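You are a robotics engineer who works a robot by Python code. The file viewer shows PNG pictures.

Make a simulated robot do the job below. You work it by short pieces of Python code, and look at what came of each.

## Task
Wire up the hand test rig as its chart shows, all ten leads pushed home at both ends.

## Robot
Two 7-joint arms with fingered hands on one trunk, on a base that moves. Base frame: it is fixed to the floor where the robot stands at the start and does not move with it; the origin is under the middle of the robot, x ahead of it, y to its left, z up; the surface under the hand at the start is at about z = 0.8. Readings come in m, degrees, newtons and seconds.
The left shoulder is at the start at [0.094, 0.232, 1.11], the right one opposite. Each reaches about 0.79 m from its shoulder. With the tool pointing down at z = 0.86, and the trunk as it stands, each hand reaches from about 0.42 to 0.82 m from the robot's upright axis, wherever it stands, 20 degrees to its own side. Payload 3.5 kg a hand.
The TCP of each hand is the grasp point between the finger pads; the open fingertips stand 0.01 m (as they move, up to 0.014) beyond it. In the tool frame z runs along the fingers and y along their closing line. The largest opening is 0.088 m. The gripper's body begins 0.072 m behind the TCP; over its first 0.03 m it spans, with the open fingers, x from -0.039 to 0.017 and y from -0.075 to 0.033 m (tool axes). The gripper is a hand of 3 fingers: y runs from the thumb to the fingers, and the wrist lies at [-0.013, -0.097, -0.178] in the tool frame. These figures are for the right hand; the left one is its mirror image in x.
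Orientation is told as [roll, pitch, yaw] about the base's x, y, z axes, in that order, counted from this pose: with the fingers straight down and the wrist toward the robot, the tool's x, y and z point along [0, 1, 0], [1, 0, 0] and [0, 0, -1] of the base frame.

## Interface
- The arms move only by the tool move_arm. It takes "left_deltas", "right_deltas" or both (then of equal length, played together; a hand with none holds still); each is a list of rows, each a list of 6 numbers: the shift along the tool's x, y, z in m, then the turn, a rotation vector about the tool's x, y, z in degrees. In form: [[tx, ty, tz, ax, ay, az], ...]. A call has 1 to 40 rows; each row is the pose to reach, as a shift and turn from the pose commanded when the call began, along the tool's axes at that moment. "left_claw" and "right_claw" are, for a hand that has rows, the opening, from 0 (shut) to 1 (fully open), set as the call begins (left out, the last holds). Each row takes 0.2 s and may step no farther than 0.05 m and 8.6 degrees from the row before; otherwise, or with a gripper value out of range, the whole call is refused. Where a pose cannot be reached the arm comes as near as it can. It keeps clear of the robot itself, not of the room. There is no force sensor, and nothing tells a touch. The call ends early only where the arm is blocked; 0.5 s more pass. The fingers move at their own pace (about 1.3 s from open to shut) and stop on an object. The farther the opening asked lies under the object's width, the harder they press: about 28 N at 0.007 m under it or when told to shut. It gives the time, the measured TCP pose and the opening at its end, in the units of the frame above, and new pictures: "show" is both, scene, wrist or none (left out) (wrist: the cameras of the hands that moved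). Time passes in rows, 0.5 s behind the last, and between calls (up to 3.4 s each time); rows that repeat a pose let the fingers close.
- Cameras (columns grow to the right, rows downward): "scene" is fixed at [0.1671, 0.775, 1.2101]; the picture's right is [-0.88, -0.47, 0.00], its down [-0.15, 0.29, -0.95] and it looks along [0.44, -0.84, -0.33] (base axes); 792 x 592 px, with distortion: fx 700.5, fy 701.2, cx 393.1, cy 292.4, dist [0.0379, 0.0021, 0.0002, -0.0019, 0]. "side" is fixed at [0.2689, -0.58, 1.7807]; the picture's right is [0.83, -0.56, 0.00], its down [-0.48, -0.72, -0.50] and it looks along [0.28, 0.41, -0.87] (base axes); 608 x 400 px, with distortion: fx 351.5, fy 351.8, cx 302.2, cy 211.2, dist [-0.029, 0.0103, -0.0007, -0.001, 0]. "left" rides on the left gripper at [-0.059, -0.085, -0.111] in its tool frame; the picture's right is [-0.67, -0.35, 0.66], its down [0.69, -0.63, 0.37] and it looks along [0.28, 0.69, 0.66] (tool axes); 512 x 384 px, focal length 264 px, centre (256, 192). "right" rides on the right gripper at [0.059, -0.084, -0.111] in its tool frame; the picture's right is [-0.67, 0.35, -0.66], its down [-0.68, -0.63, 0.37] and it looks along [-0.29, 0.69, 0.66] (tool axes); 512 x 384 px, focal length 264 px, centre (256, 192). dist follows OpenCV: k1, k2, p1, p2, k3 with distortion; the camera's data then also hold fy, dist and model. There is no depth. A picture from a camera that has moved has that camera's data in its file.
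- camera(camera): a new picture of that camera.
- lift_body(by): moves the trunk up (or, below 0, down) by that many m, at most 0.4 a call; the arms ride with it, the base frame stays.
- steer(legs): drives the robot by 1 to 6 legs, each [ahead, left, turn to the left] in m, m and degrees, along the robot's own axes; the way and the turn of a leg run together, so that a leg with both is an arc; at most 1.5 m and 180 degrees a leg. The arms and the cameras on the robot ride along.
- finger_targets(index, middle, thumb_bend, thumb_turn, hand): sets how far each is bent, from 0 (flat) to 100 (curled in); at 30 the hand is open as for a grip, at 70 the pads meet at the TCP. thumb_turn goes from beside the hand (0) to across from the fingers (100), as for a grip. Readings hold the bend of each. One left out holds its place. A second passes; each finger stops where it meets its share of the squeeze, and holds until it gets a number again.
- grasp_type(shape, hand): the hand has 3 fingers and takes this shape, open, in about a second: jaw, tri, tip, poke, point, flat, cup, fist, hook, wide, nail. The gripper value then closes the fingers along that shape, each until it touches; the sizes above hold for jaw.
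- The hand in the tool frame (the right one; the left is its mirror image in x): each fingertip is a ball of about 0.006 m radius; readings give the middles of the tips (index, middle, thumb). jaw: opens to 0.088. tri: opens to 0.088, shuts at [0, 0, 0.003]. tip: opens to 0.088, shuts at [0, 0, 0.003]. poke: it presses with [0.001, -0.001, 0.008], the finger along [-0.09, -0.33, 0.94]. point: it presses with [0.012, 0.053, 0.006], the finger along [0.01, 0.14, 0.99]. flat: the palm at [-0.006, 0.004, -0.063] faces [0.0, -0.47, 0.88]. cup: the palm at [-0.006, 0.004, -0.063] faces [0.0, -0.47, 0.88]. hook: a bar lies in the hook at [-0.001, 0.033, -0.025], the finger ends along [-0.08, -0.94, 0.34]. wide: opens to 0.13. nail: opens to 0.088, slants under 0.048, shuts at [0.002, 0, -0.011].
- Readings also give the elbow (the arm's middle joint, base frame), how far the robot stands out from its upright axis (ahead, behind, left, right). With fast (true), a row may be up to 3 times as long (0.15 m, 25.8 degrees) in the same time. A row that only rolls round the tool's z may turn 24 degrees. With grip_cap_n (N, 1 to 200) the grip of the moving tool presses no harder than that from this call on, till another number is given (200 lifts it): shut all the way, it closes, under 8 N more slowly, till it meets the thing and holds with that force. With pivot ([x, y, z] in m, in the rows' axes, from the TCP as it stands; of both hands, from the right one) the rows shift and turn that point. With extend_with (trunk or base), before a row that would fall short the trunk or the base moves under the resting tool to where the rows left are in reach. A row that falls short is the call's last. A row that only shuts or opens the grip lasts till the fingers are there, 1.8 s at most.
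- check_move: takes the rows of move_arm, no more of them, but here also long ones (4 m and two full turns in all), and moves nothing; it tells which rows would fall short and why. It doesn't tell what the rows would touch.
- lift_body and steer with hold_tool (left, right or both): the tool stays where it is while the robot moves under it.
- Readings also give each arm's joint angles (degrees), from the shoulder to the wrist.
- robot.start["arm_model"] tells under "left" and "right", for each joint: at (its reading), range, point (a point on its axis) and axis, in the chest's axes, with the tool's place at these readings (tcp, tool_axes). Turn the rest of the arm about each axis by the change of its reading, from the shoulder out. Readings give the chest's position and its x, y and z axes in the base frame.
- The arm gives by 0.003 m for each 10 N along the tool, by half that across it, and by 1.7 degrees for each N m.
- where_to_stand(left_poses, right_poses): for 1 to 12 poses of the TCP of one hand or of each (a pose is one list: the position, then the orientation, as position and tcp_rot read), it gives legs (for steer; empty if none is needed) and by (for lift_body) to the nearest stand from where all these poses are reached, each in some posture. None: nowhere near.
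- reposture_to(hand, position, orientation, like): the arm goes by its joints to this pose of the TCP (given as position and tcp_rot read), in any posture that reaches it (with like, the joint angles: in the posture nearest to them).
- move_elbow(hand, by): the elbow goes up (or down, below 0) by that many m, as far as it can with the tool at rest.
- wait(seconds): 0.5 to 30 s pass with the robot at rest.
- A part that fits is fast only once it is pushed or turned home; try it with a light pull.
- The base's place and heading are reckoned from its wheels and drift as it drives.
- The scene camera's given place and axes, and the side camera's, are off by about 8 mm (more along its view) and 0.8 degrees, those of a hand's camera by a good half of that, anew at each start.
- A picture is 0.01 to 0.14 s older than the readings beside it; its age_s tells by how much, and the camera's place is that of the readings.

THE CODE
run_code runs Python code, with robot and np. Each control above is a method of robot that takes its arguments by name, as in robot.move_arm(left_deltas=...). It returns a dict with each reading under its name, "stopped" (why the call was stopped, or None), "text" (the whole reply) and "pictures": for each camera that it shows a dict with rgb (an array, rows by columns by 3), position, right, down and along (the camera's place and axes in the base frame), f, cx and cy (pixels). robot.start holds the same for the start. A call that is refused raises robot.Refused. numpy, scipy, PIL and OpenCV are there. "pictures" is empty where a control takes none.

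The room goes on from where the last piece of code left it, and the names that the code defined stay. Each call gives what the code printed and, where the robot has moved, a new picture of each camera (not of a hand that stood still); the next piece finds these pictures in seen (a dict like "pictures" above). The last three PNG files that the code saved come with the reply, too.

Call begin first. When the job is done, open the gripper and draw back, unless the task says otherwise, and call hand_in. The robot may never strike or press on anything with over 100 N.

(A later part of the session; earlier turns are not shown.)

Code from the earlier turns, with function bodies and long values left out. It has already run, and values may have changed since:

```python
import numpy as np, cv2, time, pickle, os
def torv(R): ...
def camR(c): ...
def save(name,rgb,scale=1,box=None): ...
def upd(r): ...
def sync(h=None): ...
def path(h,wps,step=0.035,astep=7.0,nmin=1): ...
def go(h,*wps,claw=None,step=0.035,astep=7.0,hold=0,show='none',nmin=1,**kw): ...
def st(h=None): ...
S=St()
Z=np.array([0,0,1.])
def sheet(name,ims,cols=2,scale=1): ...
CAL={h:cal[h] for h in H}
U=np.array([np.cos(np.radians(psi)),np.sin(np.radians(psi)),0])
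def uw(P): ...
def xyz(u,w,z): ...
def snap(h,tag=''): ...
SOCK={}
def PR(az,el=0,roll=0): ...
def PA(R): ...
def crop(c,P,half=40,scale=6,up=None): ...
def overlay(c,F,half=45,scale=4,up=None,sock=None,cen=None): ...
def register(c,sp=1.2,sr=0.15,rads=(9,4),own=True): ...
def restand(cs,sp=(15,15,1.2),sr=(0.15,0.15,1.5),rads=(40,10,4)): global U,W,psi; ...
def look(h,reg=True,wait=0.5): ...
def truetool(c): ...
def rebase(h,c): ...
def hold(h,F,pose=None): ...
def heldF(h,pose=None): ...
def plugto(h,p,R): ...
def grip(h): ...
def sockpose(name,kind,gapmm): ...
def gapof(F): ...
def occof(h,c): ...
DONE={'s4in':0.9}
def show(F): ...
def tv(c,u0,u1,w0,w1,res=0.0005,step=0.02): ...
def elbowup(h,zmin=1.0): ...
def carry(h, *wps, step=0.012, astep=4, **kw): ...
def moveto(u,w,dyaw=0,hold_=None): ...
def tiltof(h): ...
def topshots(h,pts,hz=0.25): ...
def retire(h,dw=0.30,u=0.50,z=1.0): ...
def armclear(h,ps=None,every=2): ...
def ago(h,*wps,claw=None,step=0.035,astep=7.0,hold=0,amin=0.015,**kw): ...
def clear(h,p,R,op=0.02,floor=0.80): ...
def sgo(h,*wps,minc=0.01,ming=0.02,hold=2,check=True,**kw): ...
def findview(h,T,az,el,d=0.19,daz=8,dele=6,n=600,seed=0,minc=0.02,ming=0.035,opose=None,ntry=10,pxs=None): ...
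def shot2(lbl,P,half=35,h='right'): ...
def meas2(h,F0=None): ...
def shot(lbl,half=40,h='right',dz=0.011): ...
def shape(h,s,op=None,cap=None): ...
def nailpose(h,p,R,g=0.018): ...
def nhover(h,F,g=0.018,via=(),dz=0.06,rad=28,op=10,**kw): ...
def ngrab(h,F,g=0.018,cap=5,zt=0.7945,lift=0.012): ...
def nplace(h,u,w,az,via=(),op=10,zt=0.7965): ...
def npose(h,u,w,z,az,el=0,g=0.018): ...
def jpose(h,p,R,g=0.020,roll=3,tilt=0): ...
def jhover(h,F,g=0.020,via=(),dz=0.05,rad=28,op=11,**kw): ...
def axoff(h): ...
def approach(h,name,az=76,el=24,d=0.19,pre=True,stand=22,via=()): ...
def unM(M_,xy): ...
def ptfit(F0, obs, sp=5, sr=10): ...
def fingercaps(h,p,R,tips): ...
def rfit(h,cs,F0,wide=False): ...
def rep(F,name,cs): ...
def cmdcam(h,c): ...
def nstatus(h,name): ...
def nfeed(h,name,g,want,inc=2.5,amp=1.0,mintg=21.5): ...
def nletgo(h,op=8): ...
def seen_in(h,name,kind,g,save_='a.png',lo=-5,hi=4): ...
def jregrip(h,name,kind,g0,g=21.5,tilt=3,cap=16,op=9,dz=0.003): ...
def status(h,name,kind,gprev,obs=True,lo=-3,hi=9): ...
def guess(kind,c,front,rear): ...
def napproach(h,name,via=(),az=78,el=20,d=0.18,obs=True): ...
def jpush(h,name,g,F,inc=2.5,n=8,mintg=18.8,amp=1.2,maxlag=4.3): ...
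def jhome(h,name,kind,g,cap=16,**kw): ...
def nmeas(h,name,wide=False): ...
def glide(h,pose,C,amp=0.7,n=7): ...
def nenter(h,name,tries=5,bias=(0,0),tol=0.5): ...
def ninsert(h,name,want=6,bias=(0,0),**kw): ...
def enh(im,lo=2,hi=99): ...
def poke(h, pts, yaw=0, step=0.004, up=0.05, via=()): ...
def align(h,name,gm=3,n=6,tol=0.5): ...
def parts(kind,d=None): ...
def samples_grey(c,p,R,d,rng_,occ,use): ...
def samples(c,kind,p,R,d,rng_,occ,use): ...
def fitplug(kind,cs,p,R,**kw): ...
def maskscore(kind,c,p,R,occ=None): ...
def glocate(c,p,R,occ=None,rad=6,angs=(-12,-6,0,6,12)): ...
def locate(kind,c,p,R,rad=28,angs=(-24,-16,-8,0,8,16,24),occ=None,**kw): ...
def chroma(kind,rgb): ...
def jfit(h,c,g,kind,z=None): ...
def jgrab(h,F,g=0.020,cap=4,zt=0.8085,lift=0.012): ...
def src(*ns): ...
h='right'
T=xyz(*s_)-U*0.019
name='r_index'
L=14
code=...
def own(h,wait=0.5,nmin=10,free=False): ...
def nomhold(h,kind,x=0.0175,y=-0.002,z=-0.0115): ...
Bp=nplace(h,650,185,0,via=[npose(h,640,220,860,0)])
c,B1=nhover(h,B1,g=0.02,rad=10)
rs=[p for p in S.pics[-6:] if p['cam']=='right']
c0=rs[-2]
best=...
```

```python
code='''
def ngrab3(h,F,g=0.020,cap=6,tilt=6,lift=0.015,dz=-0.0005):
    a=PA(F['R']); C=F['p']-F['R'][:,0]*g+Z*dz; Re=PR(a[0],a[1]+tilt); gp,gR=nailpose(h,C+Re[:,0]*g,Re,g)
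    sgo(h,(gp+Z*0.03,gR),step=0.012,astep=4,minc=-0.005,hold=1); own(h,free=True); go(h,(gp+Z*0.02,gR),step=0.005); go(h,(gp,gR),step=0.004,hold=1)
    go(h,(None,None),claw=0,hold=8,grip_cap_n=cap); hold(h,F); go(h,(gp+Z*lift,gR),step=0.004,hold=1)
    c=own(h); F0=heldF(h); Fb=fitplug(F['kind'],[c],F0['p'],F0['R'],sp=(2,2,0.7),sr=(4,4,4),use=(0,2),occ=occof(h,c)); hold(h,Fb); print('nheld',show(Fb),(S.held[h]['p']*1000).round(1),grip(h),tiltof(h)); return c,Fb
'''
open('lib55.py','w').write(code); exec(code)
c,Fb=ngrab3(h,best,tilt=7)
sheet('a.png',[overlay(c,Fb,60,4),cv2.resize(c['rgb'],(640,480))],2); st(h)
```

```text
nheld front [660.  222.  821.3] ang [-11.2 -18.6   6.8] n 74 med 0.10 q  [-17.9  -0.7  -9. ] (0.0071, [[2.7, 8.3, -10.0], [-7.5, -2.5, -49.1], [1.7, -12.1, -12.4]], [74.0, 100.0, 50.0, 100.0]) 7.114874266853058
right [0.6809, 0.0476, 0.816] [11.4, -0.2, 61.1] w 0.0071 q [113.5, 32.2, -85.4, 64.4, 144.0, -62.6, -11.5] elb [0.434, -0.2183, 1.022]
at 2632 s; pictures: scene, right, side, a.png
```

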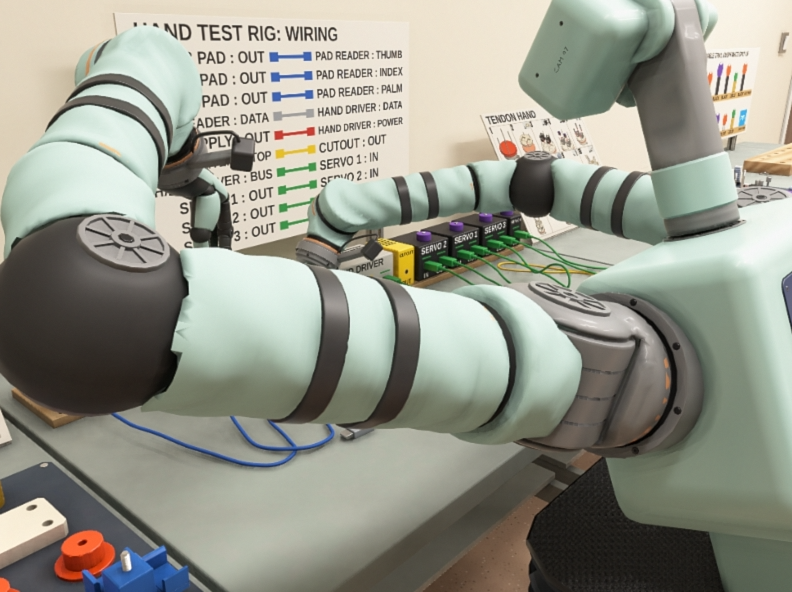

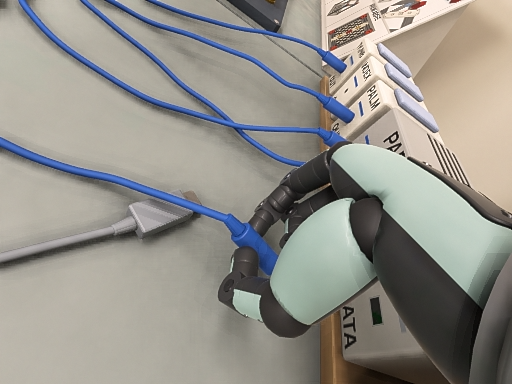

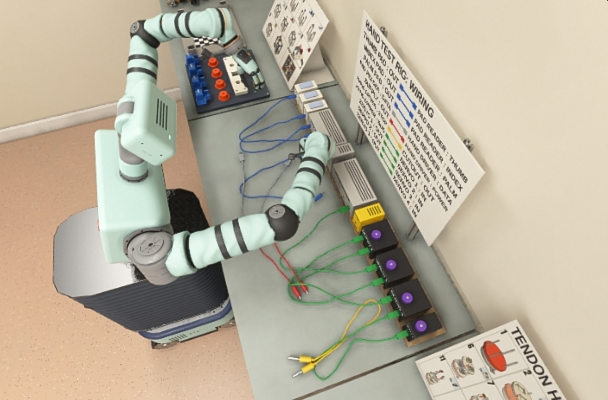

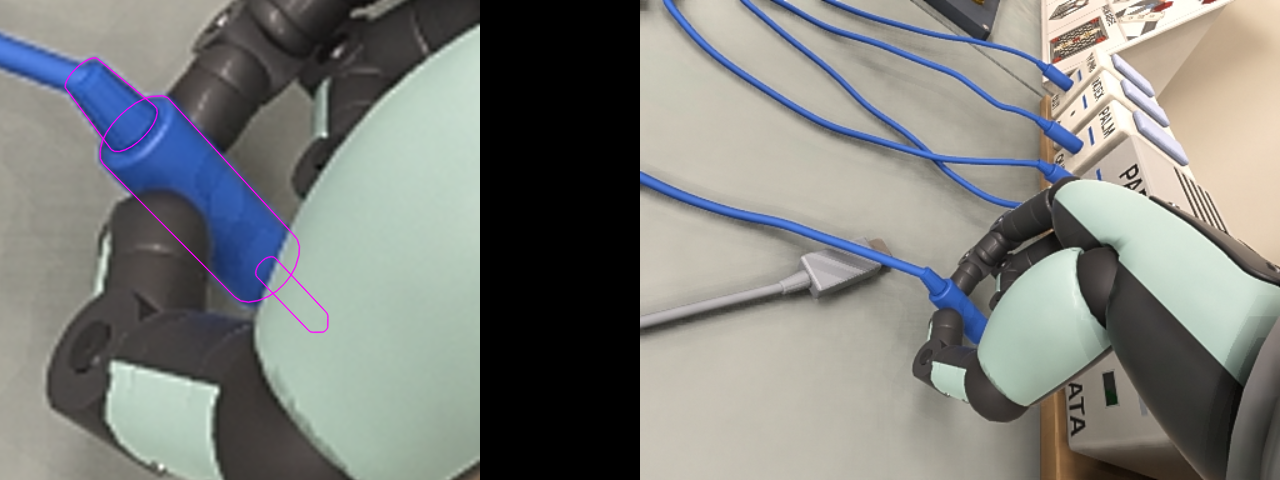

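```python
carry(h,(650,235,850,-3),(655,253,845,0),(665,253,840,0))
wps=findview('left',T,76,25,0.2,daz=4,dele=4,n=2500,opose=plugto(h,*sockpose('r_index','blue',8)),ming=0.025); p,R=wps[-1]; print((uw(p+R@CAL['left'][0])*1000).round(0),armclear('left',path('left',wps),1))
try: ago('left',*wps,hold=1)
except RuntimeError as e: print(e)
F,cs=nmeas(h,name); print((uw(cs[1]['position'])*1000).round(0),armclear('left'),tiltof(h))
sheet('a.png',[overlay(cs[1],F,45,8,Z,SOCK['r_index']),overlay(cs[0],F,60,6,Z)],2)
```

```text
[637. 454. 949.] 0.04710638895614665
 reg [28, 91] n 103 inl 77 tip [-36.    -1.62  -1.16] ang [ 0.5 -2.1  6.3] voff [0.2 0.3]
[638. 453. 948.] 0.04875836247548021 9.143546399228958
at 2640 s; pictures: scene, right, left, side, a.png
```

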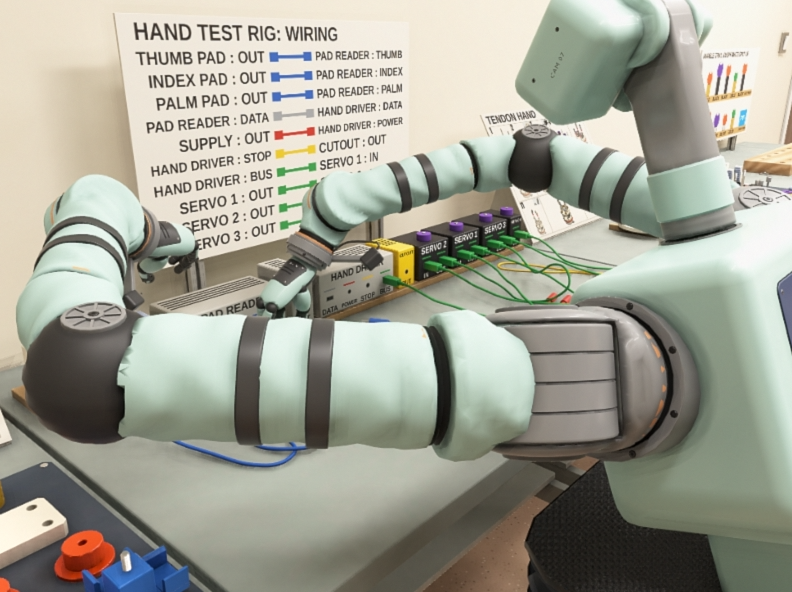

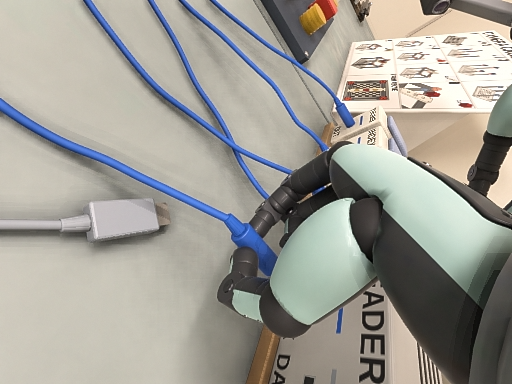

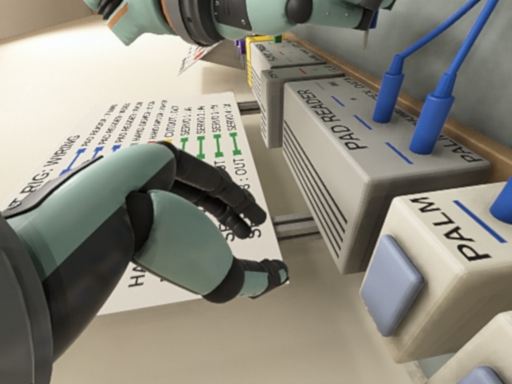

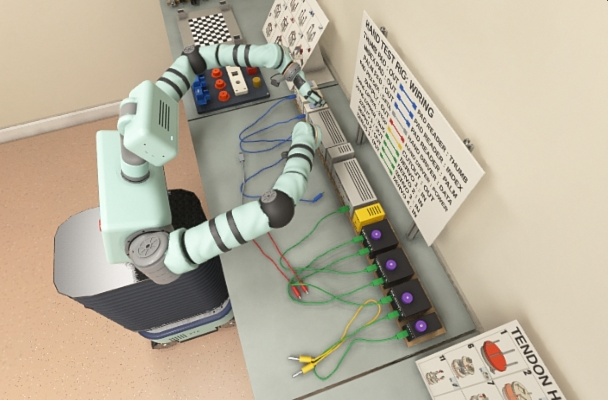

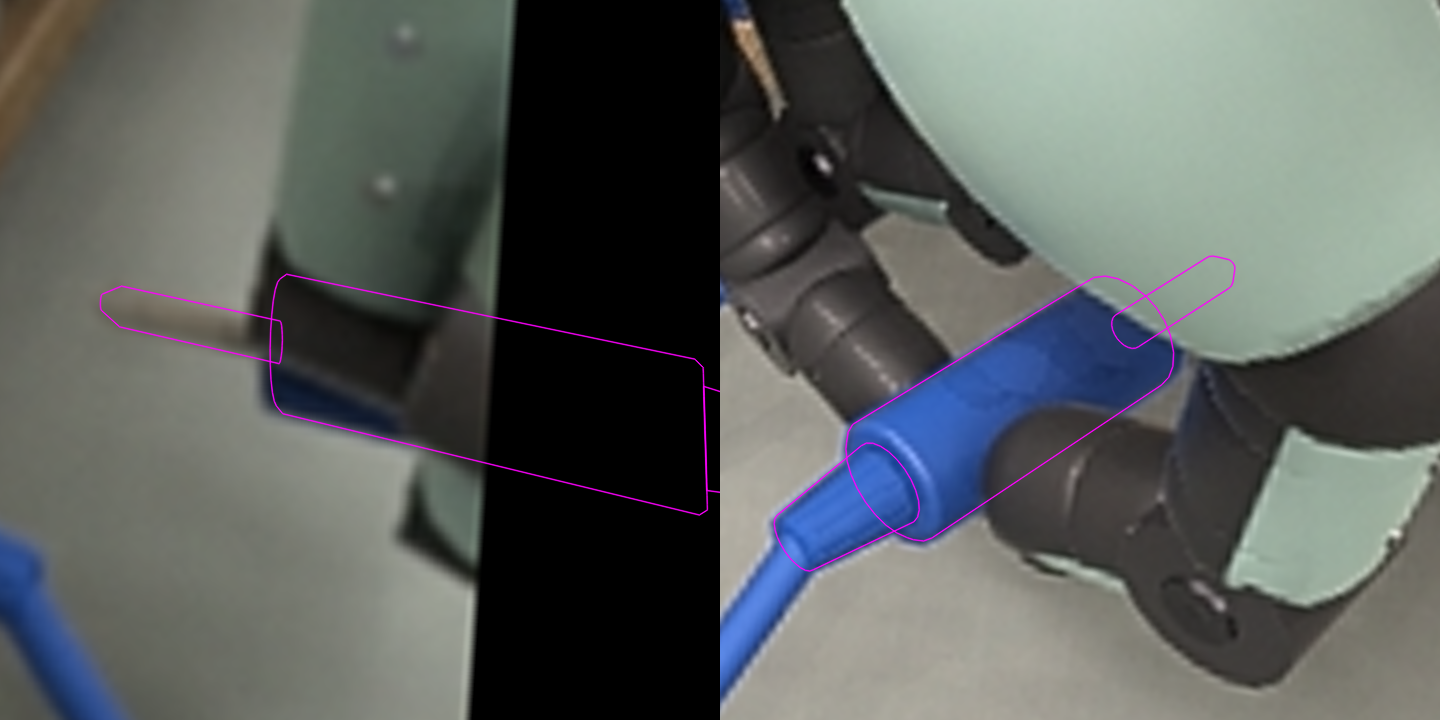

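```python
for gm in (L+20,L+10,L+5,L+3):
    go(h,plugto(h,*sockpose(name,'blue',gm)),step=0.005,astep=2,hold=1); F,cs=nmeas(h,name)
print((S.held[h]['p']*1000).round(1),tiltof(h),grip(h))
sheet('a.png',[overlay(cs[1],F,36,9,Z,SOCK[name]),overlay(cs[0],F,54,6,Z)],2); save('b.png',enh(crop(cs[1],xyz(*SOCK[name])-U*0.008,24,15,Z)[0]))
```

```text
reg [41, 90] n 76 inl 63 tip [-19.58   0.37  -0.  ] ang [ 0.6 -0.2  6. ] voff [0.2 0.2]
 reg [44, 87] n 107 inl 79 tip [-9.84  0.7   0.19] ang [ 0.2 -0.2  6.3] voff [0.3 0.3]
 reg [43, 75] n 110 inl 83 tip [-4.71 -0.88 -0.16] ang [-0.6  0.2  5.9] voff [0.2 0.2]
 reg [43, 71] n 112 inl 84 tip [-3.86 -0.3   0.06] ang [-0.2  0.2  5.9] voff [0.1 0.1]
[-17.8  -1.   -8.6] 9.060373350549213 (0.0074, [[2.8, 7.7, -10.9], [-7.5, -2.5, -49.1], [2.0, -12.0, -12.2]], [75.0, 100.0, 50.0, 100.0])
at 2645 s; pictures: scene, right, side, a.png, b.png
```

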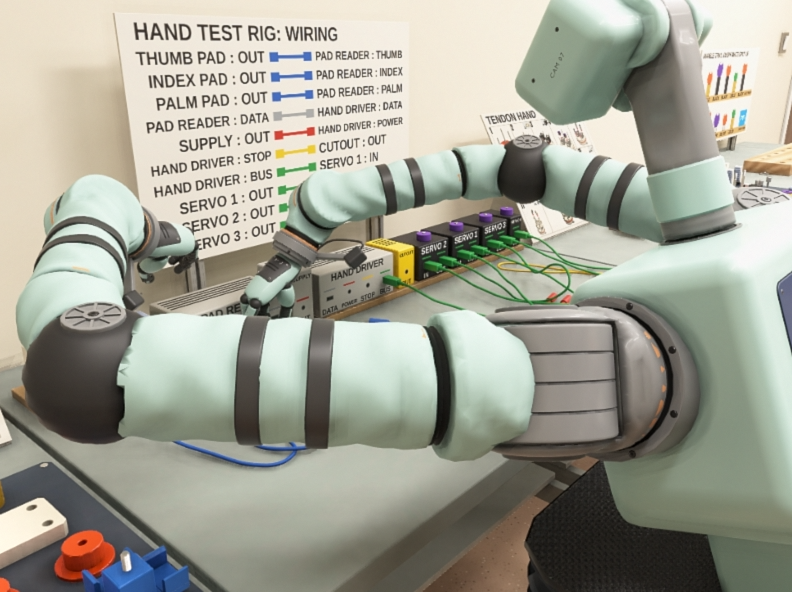

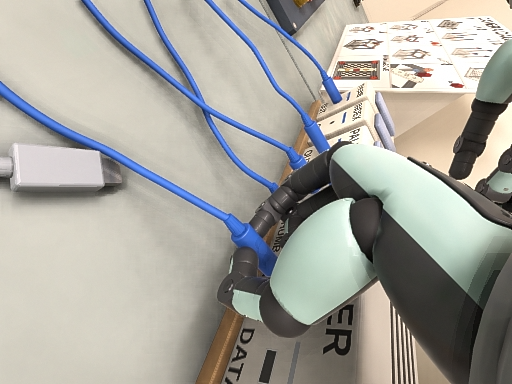

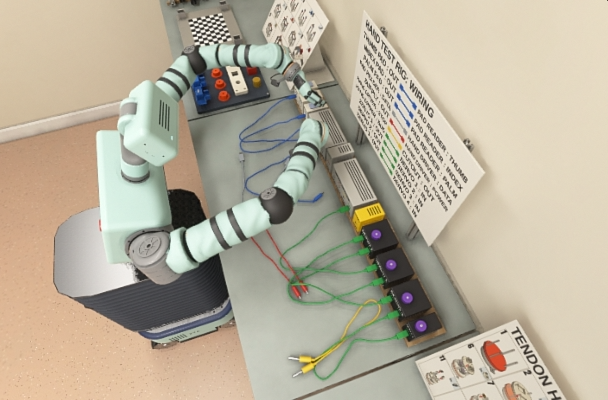

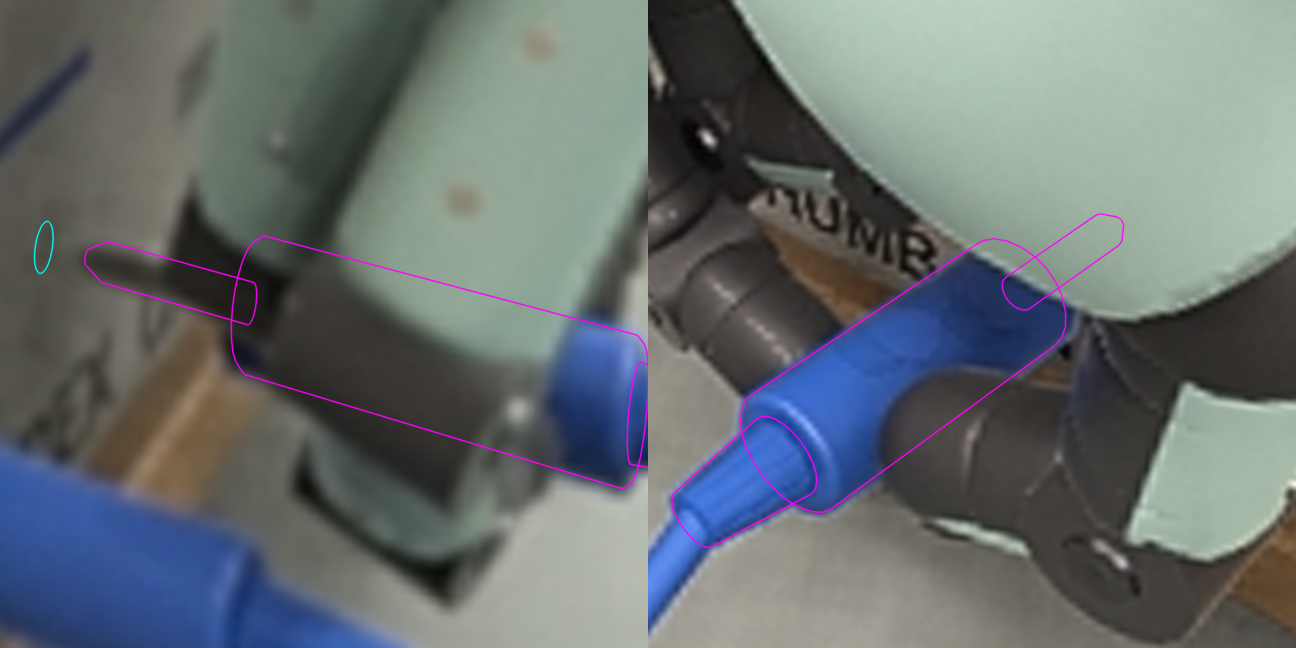

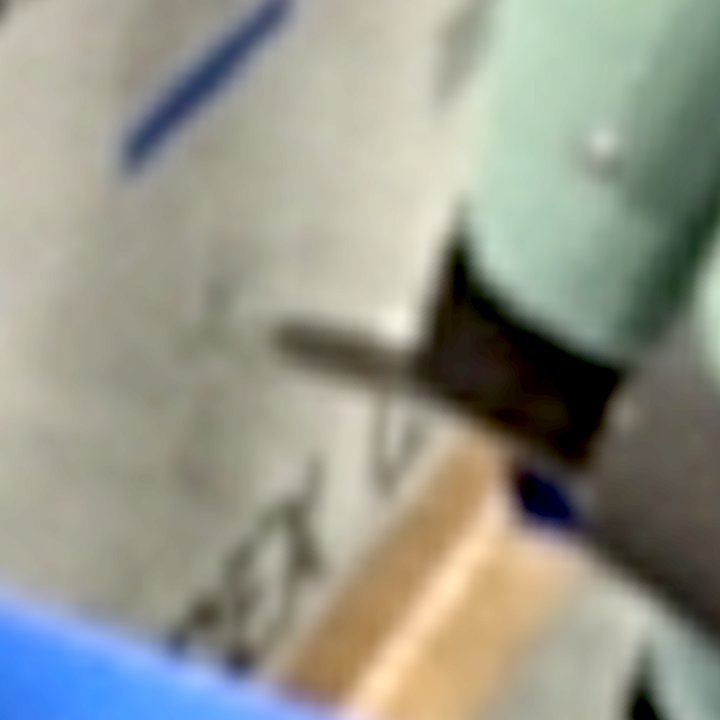

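```python
r=nenter(h,name,bias=(0.2,0.6))
if r is not None:
    g,F,cs=nfeed(h,name,r[0],6); print(g)
else: F,cs=nmeas(h,name)
sheet('a.png',[overlay(cs[1],F,36,9,Z,SOCK[name]),overlay(cs[0],F,54,6,Z)],2)
```

```text
reg [38, 66] n 113 inl 83 tip [-2.34  0.07  0.99] ang [-0.6  0.1  6.4] voff [0.2 0.2]
 tcp gap 28.6 e [-0.1  1.  -0.2] | plug gap 12.6 tip [1.39 0.4  0.55] ang [-1.7 -0.3  6.3] inl 82 inhand [-17.6  -1.4  -8.3] w 0.0074
 tcp gap 25.7 e [ 0.4 -0.7  0. ] | plug gap 10.6 tip [3.4  0.07 0.65] ang [-1.1 -0.4  6.3] inl 84 inhand [-16.7  -1.2  -8.5] w 0.0074
 tcp gap 23.4 e [-0.2  0.1 -0.3] | plug gap 7.9 tip [6.14 0.23 0.6 ] ang [-1.   0.1  6.2] inl 81 inhand [-17.2  -1.2  -8.6] w 0.0074
 tcp gap 21.9 e [-0.4 -0.   1.4] | plug gap 7.1 tip [ 6.9  -0.18  1.18] ang [-1.5 -0.8  6.3] inl 84 inhand [-16.4  -1.4  -8.2] w 0.0062
7.1
at 2655 s; pictures: scene, right, side, a.png
```

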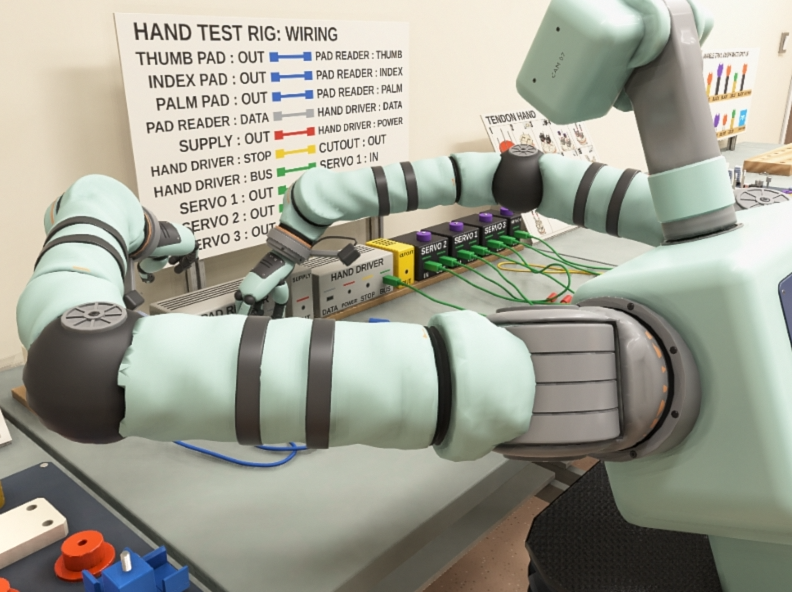

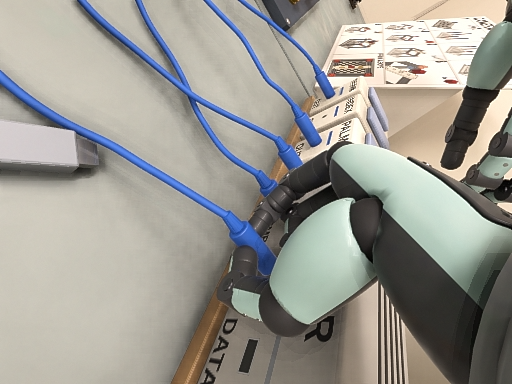

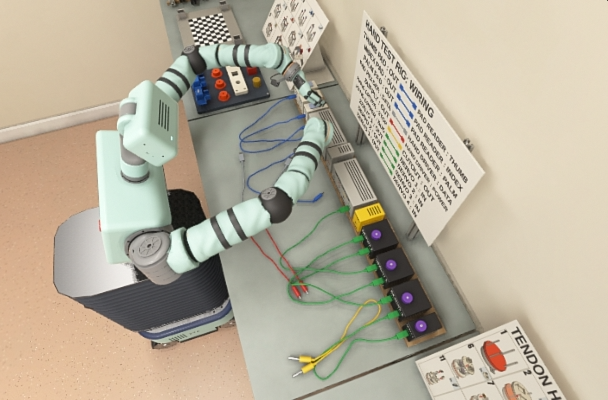

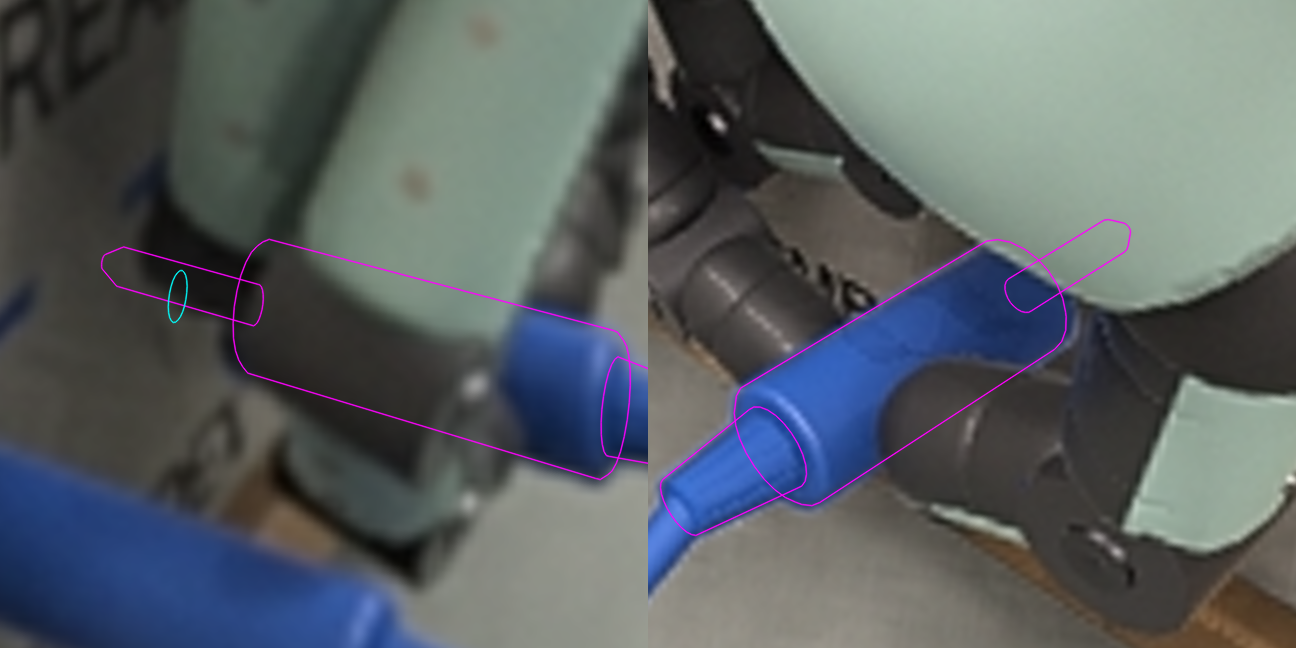

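```python
nletgo(h); F,cs=seen_in(h,name,'blue',round(g),save_='b.png'); g=gapof(F)
if F['inl']>=50 and g<=11: F,cs=jhome(h,name,'blue',g)
print(DONE)
```

```text
SEEN r_index front [708.4 254.2 840.4] ang [ 0.2 -0.2  0. ] n 140 med 0.14 q  gap 6.4 tip [7.57 0.92 0.71] [75, 31]
 regrip e (array([1.6, 1.8, 0.7]), array([ 0.18, -0.02, -0.09]))
 tcp gap 27.8 lag [ 0.1 -0.  -0.2] | plug gap 7.1 off [0.3 0.2] ang [ 1.2 -1.   0. ] n 80 w 0.0095 reg [39, 45]
 tcp gap 26.6 lag [-1.2 -0.3 -0.2] | plug gap 6.7 off [0.2 0.2] ang [ 1.6 -0.8  0. ] n 80 w 0.0094 reg [36, 43]
 tcp gap 25.2 lag [-2.3  0.6 -0.5] | plug gap 5.9 off [0.5 0.4] ang [-0.8 -0.4 -0. ] n 87 w 0.0088 reg [33, 41]
 tcp gap 22.2 lag [-1.8  0.1 -0.5] | plug gap 2.5 off [0.4 0.4] ang [ 0.5 -0.2  0. ] n 88 w 0.0087 reg [38, 37]
 tcp gap 20.5 lag [-2.6  0.  -0.3] | plug gap 1.0 off [0.3 0.3] ang [ 0.8 -0.4  0. ] n 85 w 0.0078 reg [37, 32]
 tcp gap 19.6 lag [-2.9  0.5 -0.2] | plug gap 1.1 off [0.3 0.4] ang [ 0.8 -0.4  0. ] n 89 w 0.0084 reg [38, 37]
SEEN r_index front [714.4 253.2 839.9] ang [ 0.4 -0.4  0. ] n 151 med 0.09 q  gap 0.4 tip [13.55 -0.05  0.18] [74, 28]
{'s4in': 0.4, 's3out': 0.5, 's3in': 0.6, 's2out': 0.1, 's1out': 0.6, 's2in': 0.5, 'thumb': 0.8, 'r_thumb': 0.6, 'r_palm': 0.7, 'palm': 0.6, 's1in': 0.5, 'bus': 0.5, 'r_index': 0.4}
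at 2690 s; pictures: scene, right, side, b.png, a.png
```

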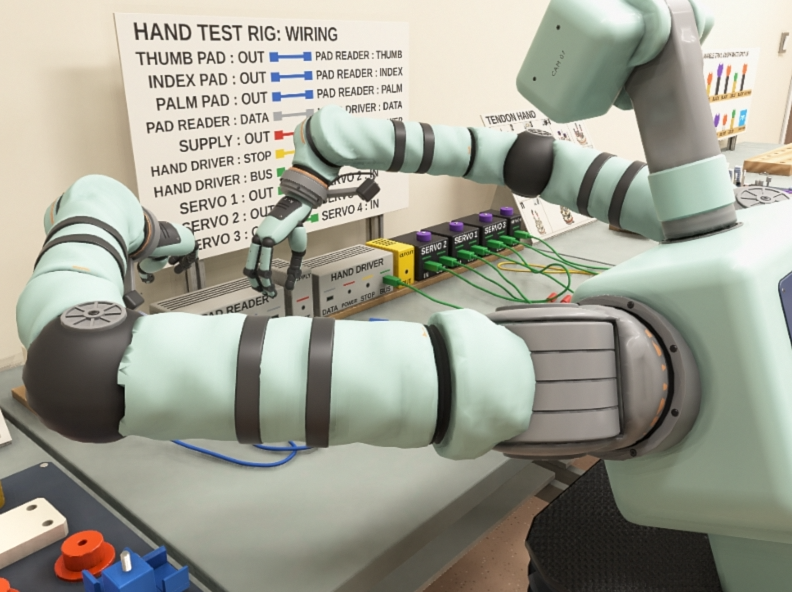

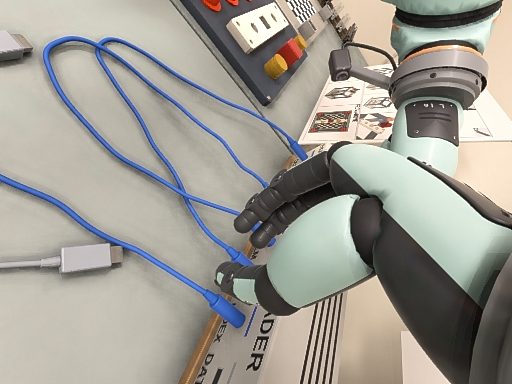

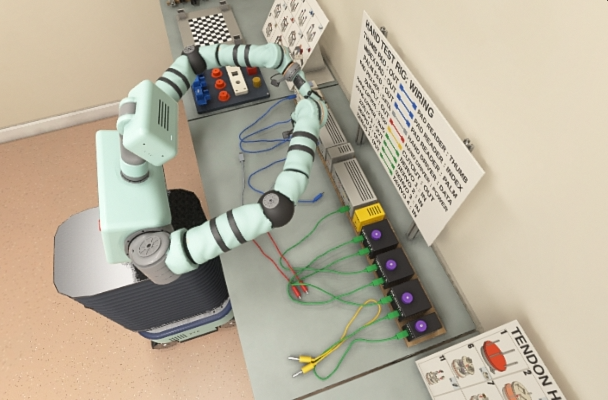

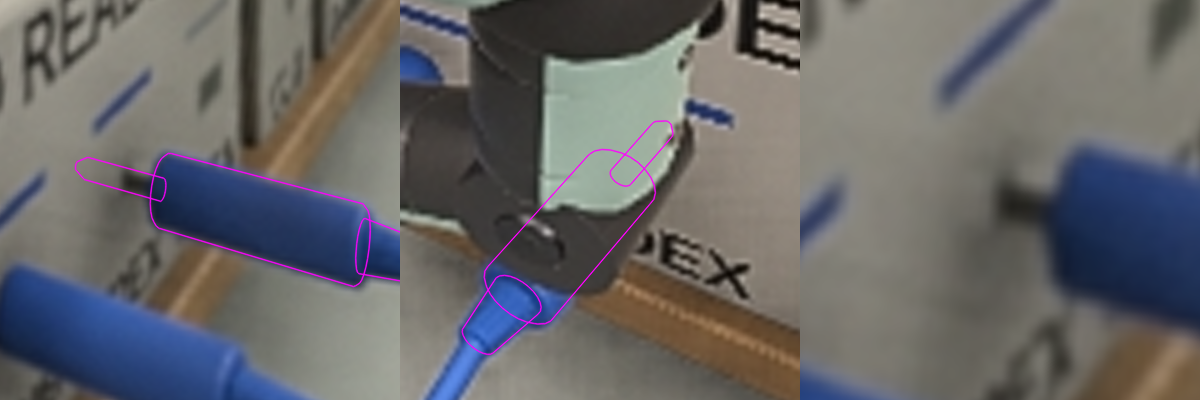

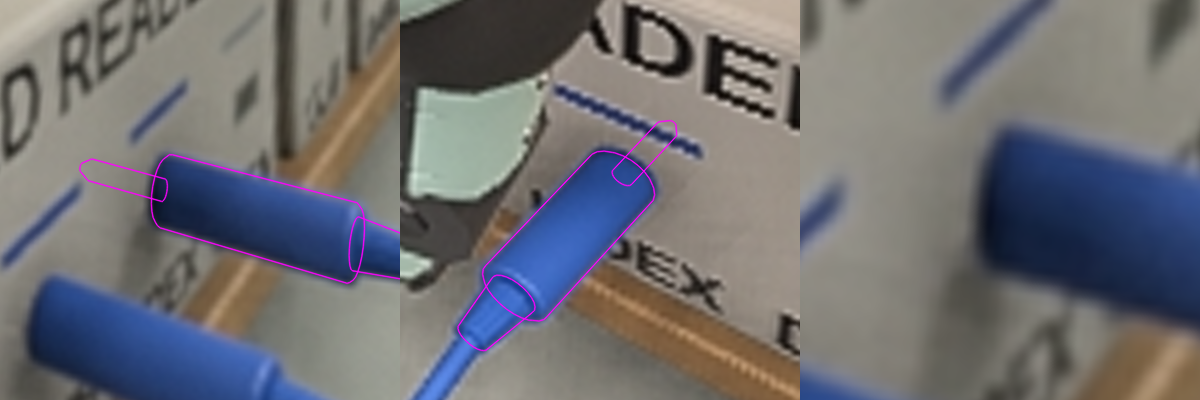

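```python
retire('right',0.30); retire('left',0.27)
cs=topshots('left',[(0.58,0.14)]); c=cs[0]; print(c['reg'])
save('a.png',tv(c,0.36,0.72,-0.05,0.42,0.0005,0.02)); save('b.png',c['rgb'],2)
```

```text
{'n': 140, 'med': 0.12, 'dx': array([-0.36, -0.28,  1.39, -0.03, -0.15, -0.11]), 'sd': array([0.3 , 0.25, 0.24, 0.04, 0.08, 0.03])}
at 2702 s; pictures: scene, right, left, side, a.png, b.png
```

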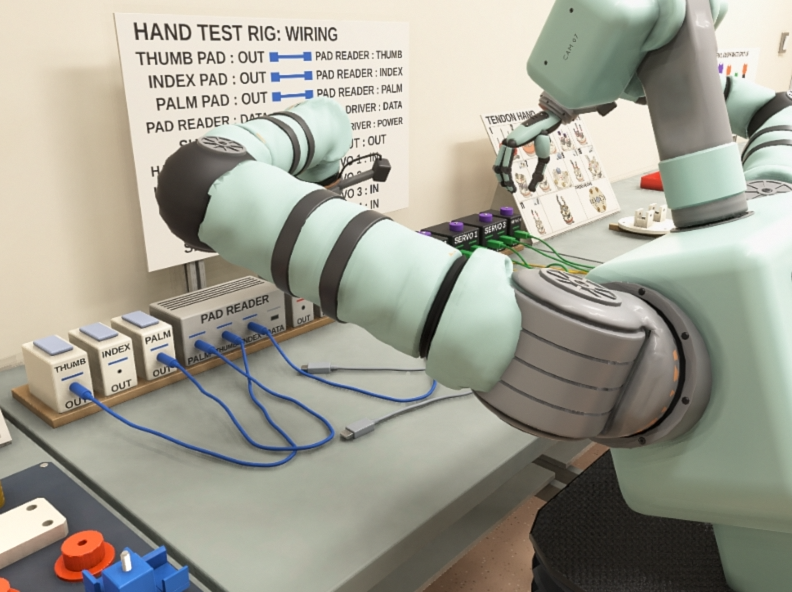

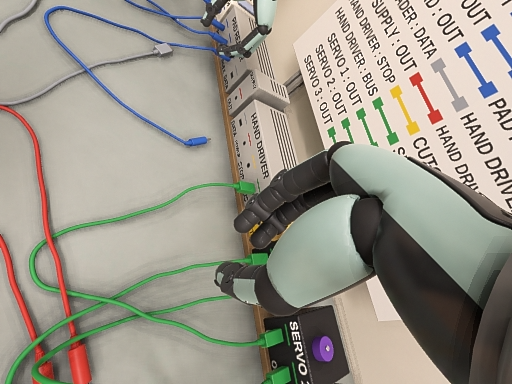

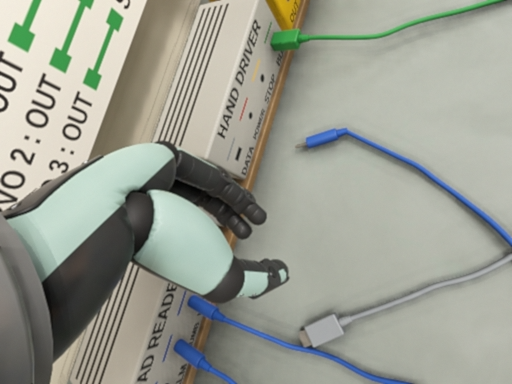

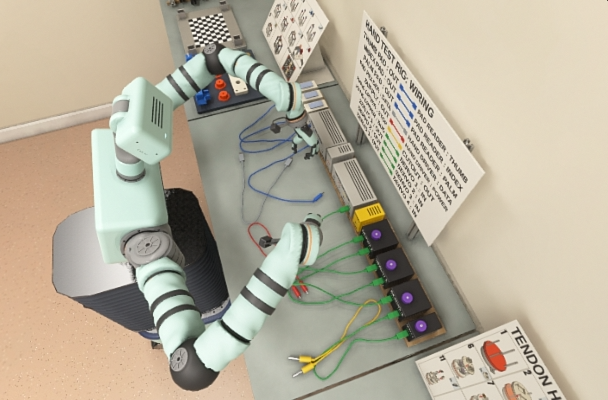

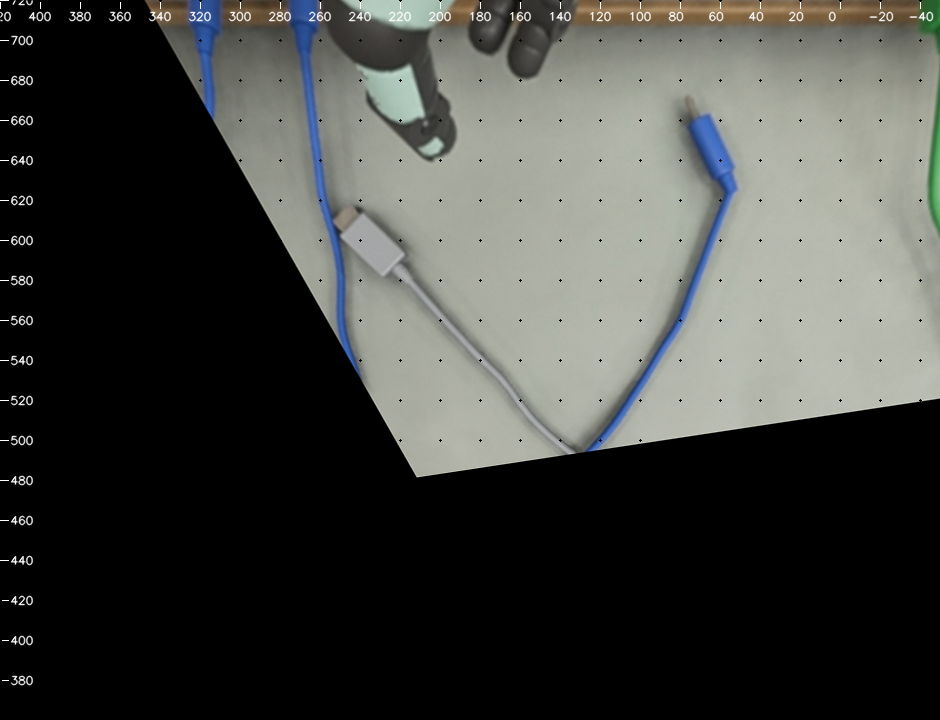

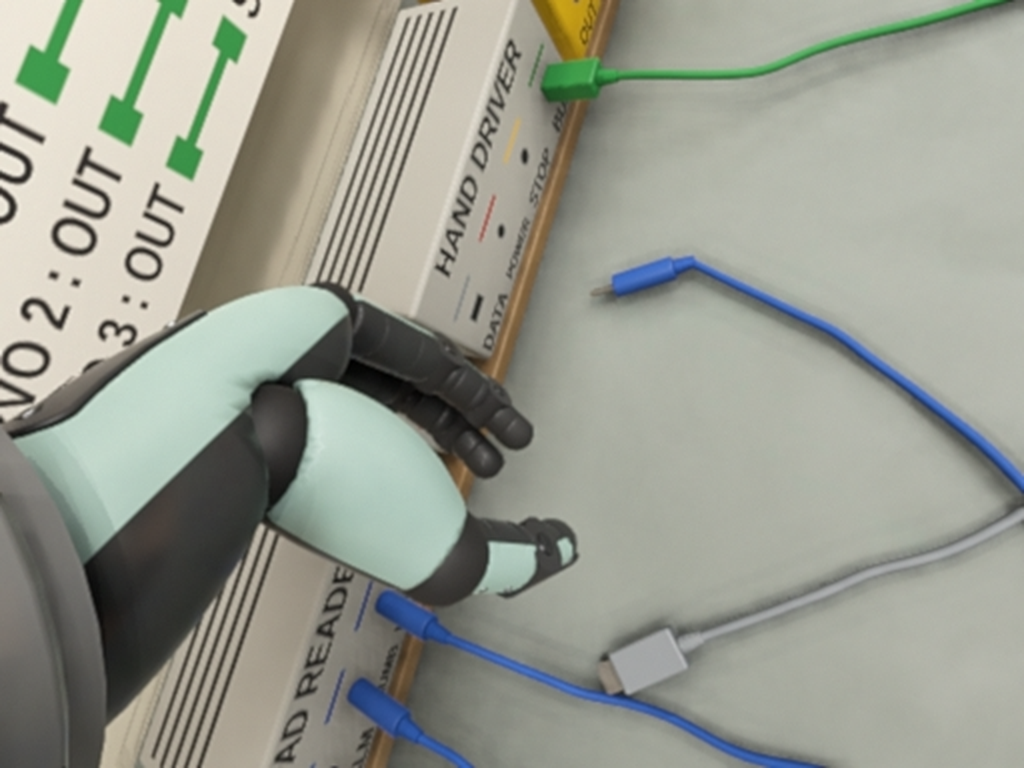

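```python
h='left'
B2=guess('blue',c,(307,143),(337,134)); B2=locate('blue',c,B2['p'],B2['R'],8); print(show(B2))
c,B2=nhover(h,B2,g=0.02,rad=10); ims=[overlay(c,B2,60,4)]
if B2['n']>60:
    c,Fb=ngrab3(h,B2,tilt=5); ims.append(overlay(c,Fb,60,4))
sheet('a.png',ims,2); st(h)
```

```text
front [660.   70.7 805.7] ang [25.4 -0.   0. ] n 105 med 0.16 q 1.12
nhover front [660.2  70.9 805.7] ang [25.5  0.   0. ] n 121 med 0.06 q 1.14 reg 85
nheld front [659.1  70.  820.3] ang [24.5 -0.8  0.2] n 70 med 0.10 q  [17.7 -1.4 -9.4] (0.008, [[-2.7, 8.0, -11.5], [6.8, -1.8, -50.2], [-1.9, -11.8, -11.7]], [74.0, 100.0, 50.0, 100.0]) 5.9452092614305885
left [0.639, -0.1116, 0.8082] [5.3, 0.2, -80.5] w 0.008 q [106.0, 33.6, -74.6, 82.0, 96.3, -61.4, 24.8] elb [0.5703, 0.2687, 0.9998]
at 2716 s; pictures: scene, left, side, a.png
```

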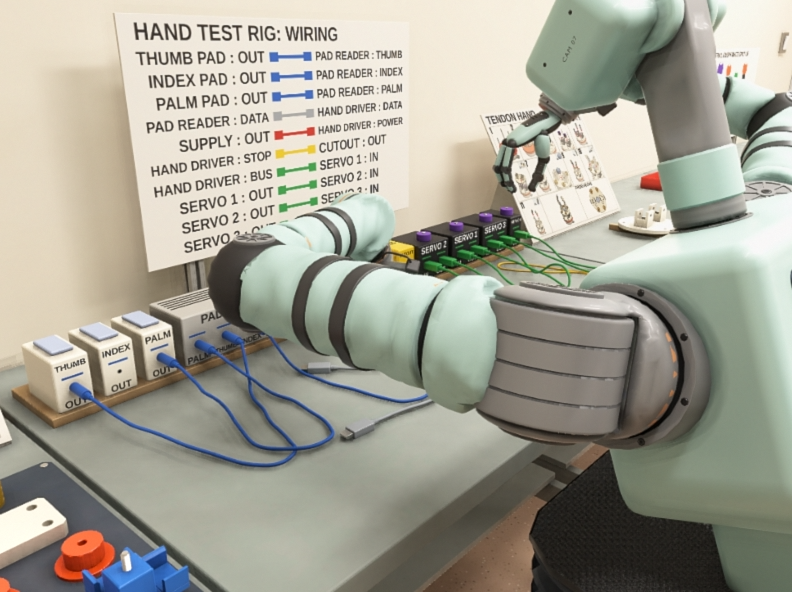

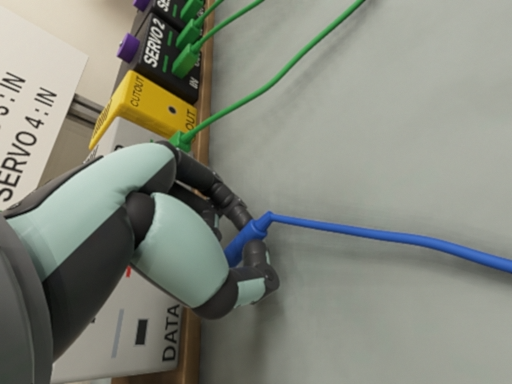

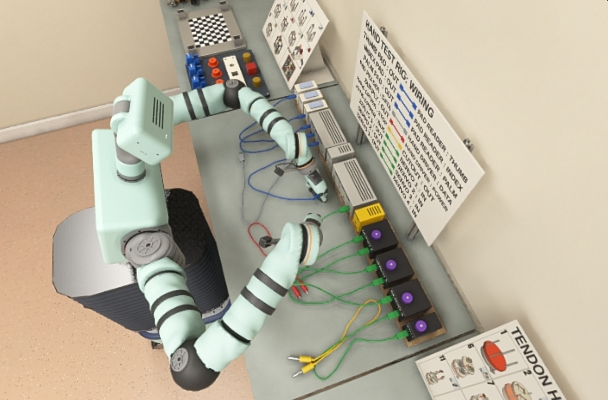

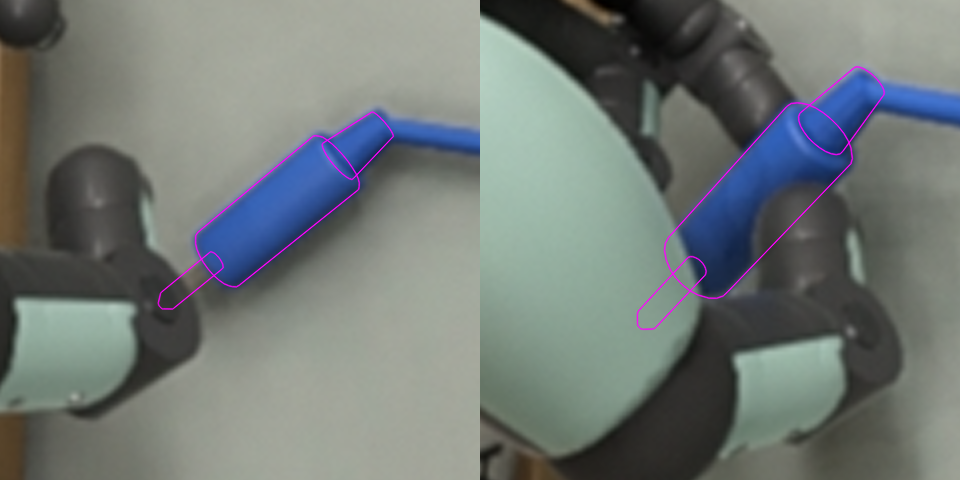

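```python
carry(h,(640,90,880,20),(600,200,1000,10,10),(590,330,1100,0,20),step=0.016)
elbowup('left',1.12)
moveto(0.035,0.33,hold_='left')
carry(h,(570,410,1020,0,12),(570,440,940,0,3),(590,446,890,0,0),step=0.014)
c=look(h,False); cr=look('right',False,wait=0); restand([c,cr]); sync(); sheet('a.png',[c['rgb'],cr['rgb']],2,1.3); print(grip(h)); st()
```

```text
elbow left 1.1002 -> 1.1265 None
base [ 0.033  0.325 -0.01 ]
restand {'n': 34, 'med': 0.08, 'dx': array([-0.04,  0.47, -0.18,  0.06, -0.02, -0.23]), 'sd': array([0.94, 1.18, 0.56, 0.12, 0.13, 0.28])}
restand {'n': 39, 'med': 0.11, 'dx': array([-0.53, -1.49,  1.21, -0.02, -0.05, -0.09]), 'sd': array([0.65, 1.23, 0.59, 0.11, 0.12, 0.13])}
(0.0069, [[-2.7, 6.3, -10.9], [6.8, -1.8, -50.2], [-2.1, -12.3, -11.1]], [75.0, 100.0, 50.0, 100.0])
left [0.6743, 0.2764, 0.8799] [5.8, 0.0, -105.2] w 0.0069 q [108.3, 73.7, -76.7, 106.4, 137.4, -64.3, -23.0] elb [0.5804, 0.6367, 1.0607]
right [0.526, -0.1125, 0.9995] [0.0, -0.3, 34.4] w 0.0217 q [111.2, 104.9, -66.8, 109.4, 147.0, -81.6, 6.7] elb [0.1801, -0.2377, 1.0964]
at 2733 s; pictures: scene, right, left, side, a.png
```

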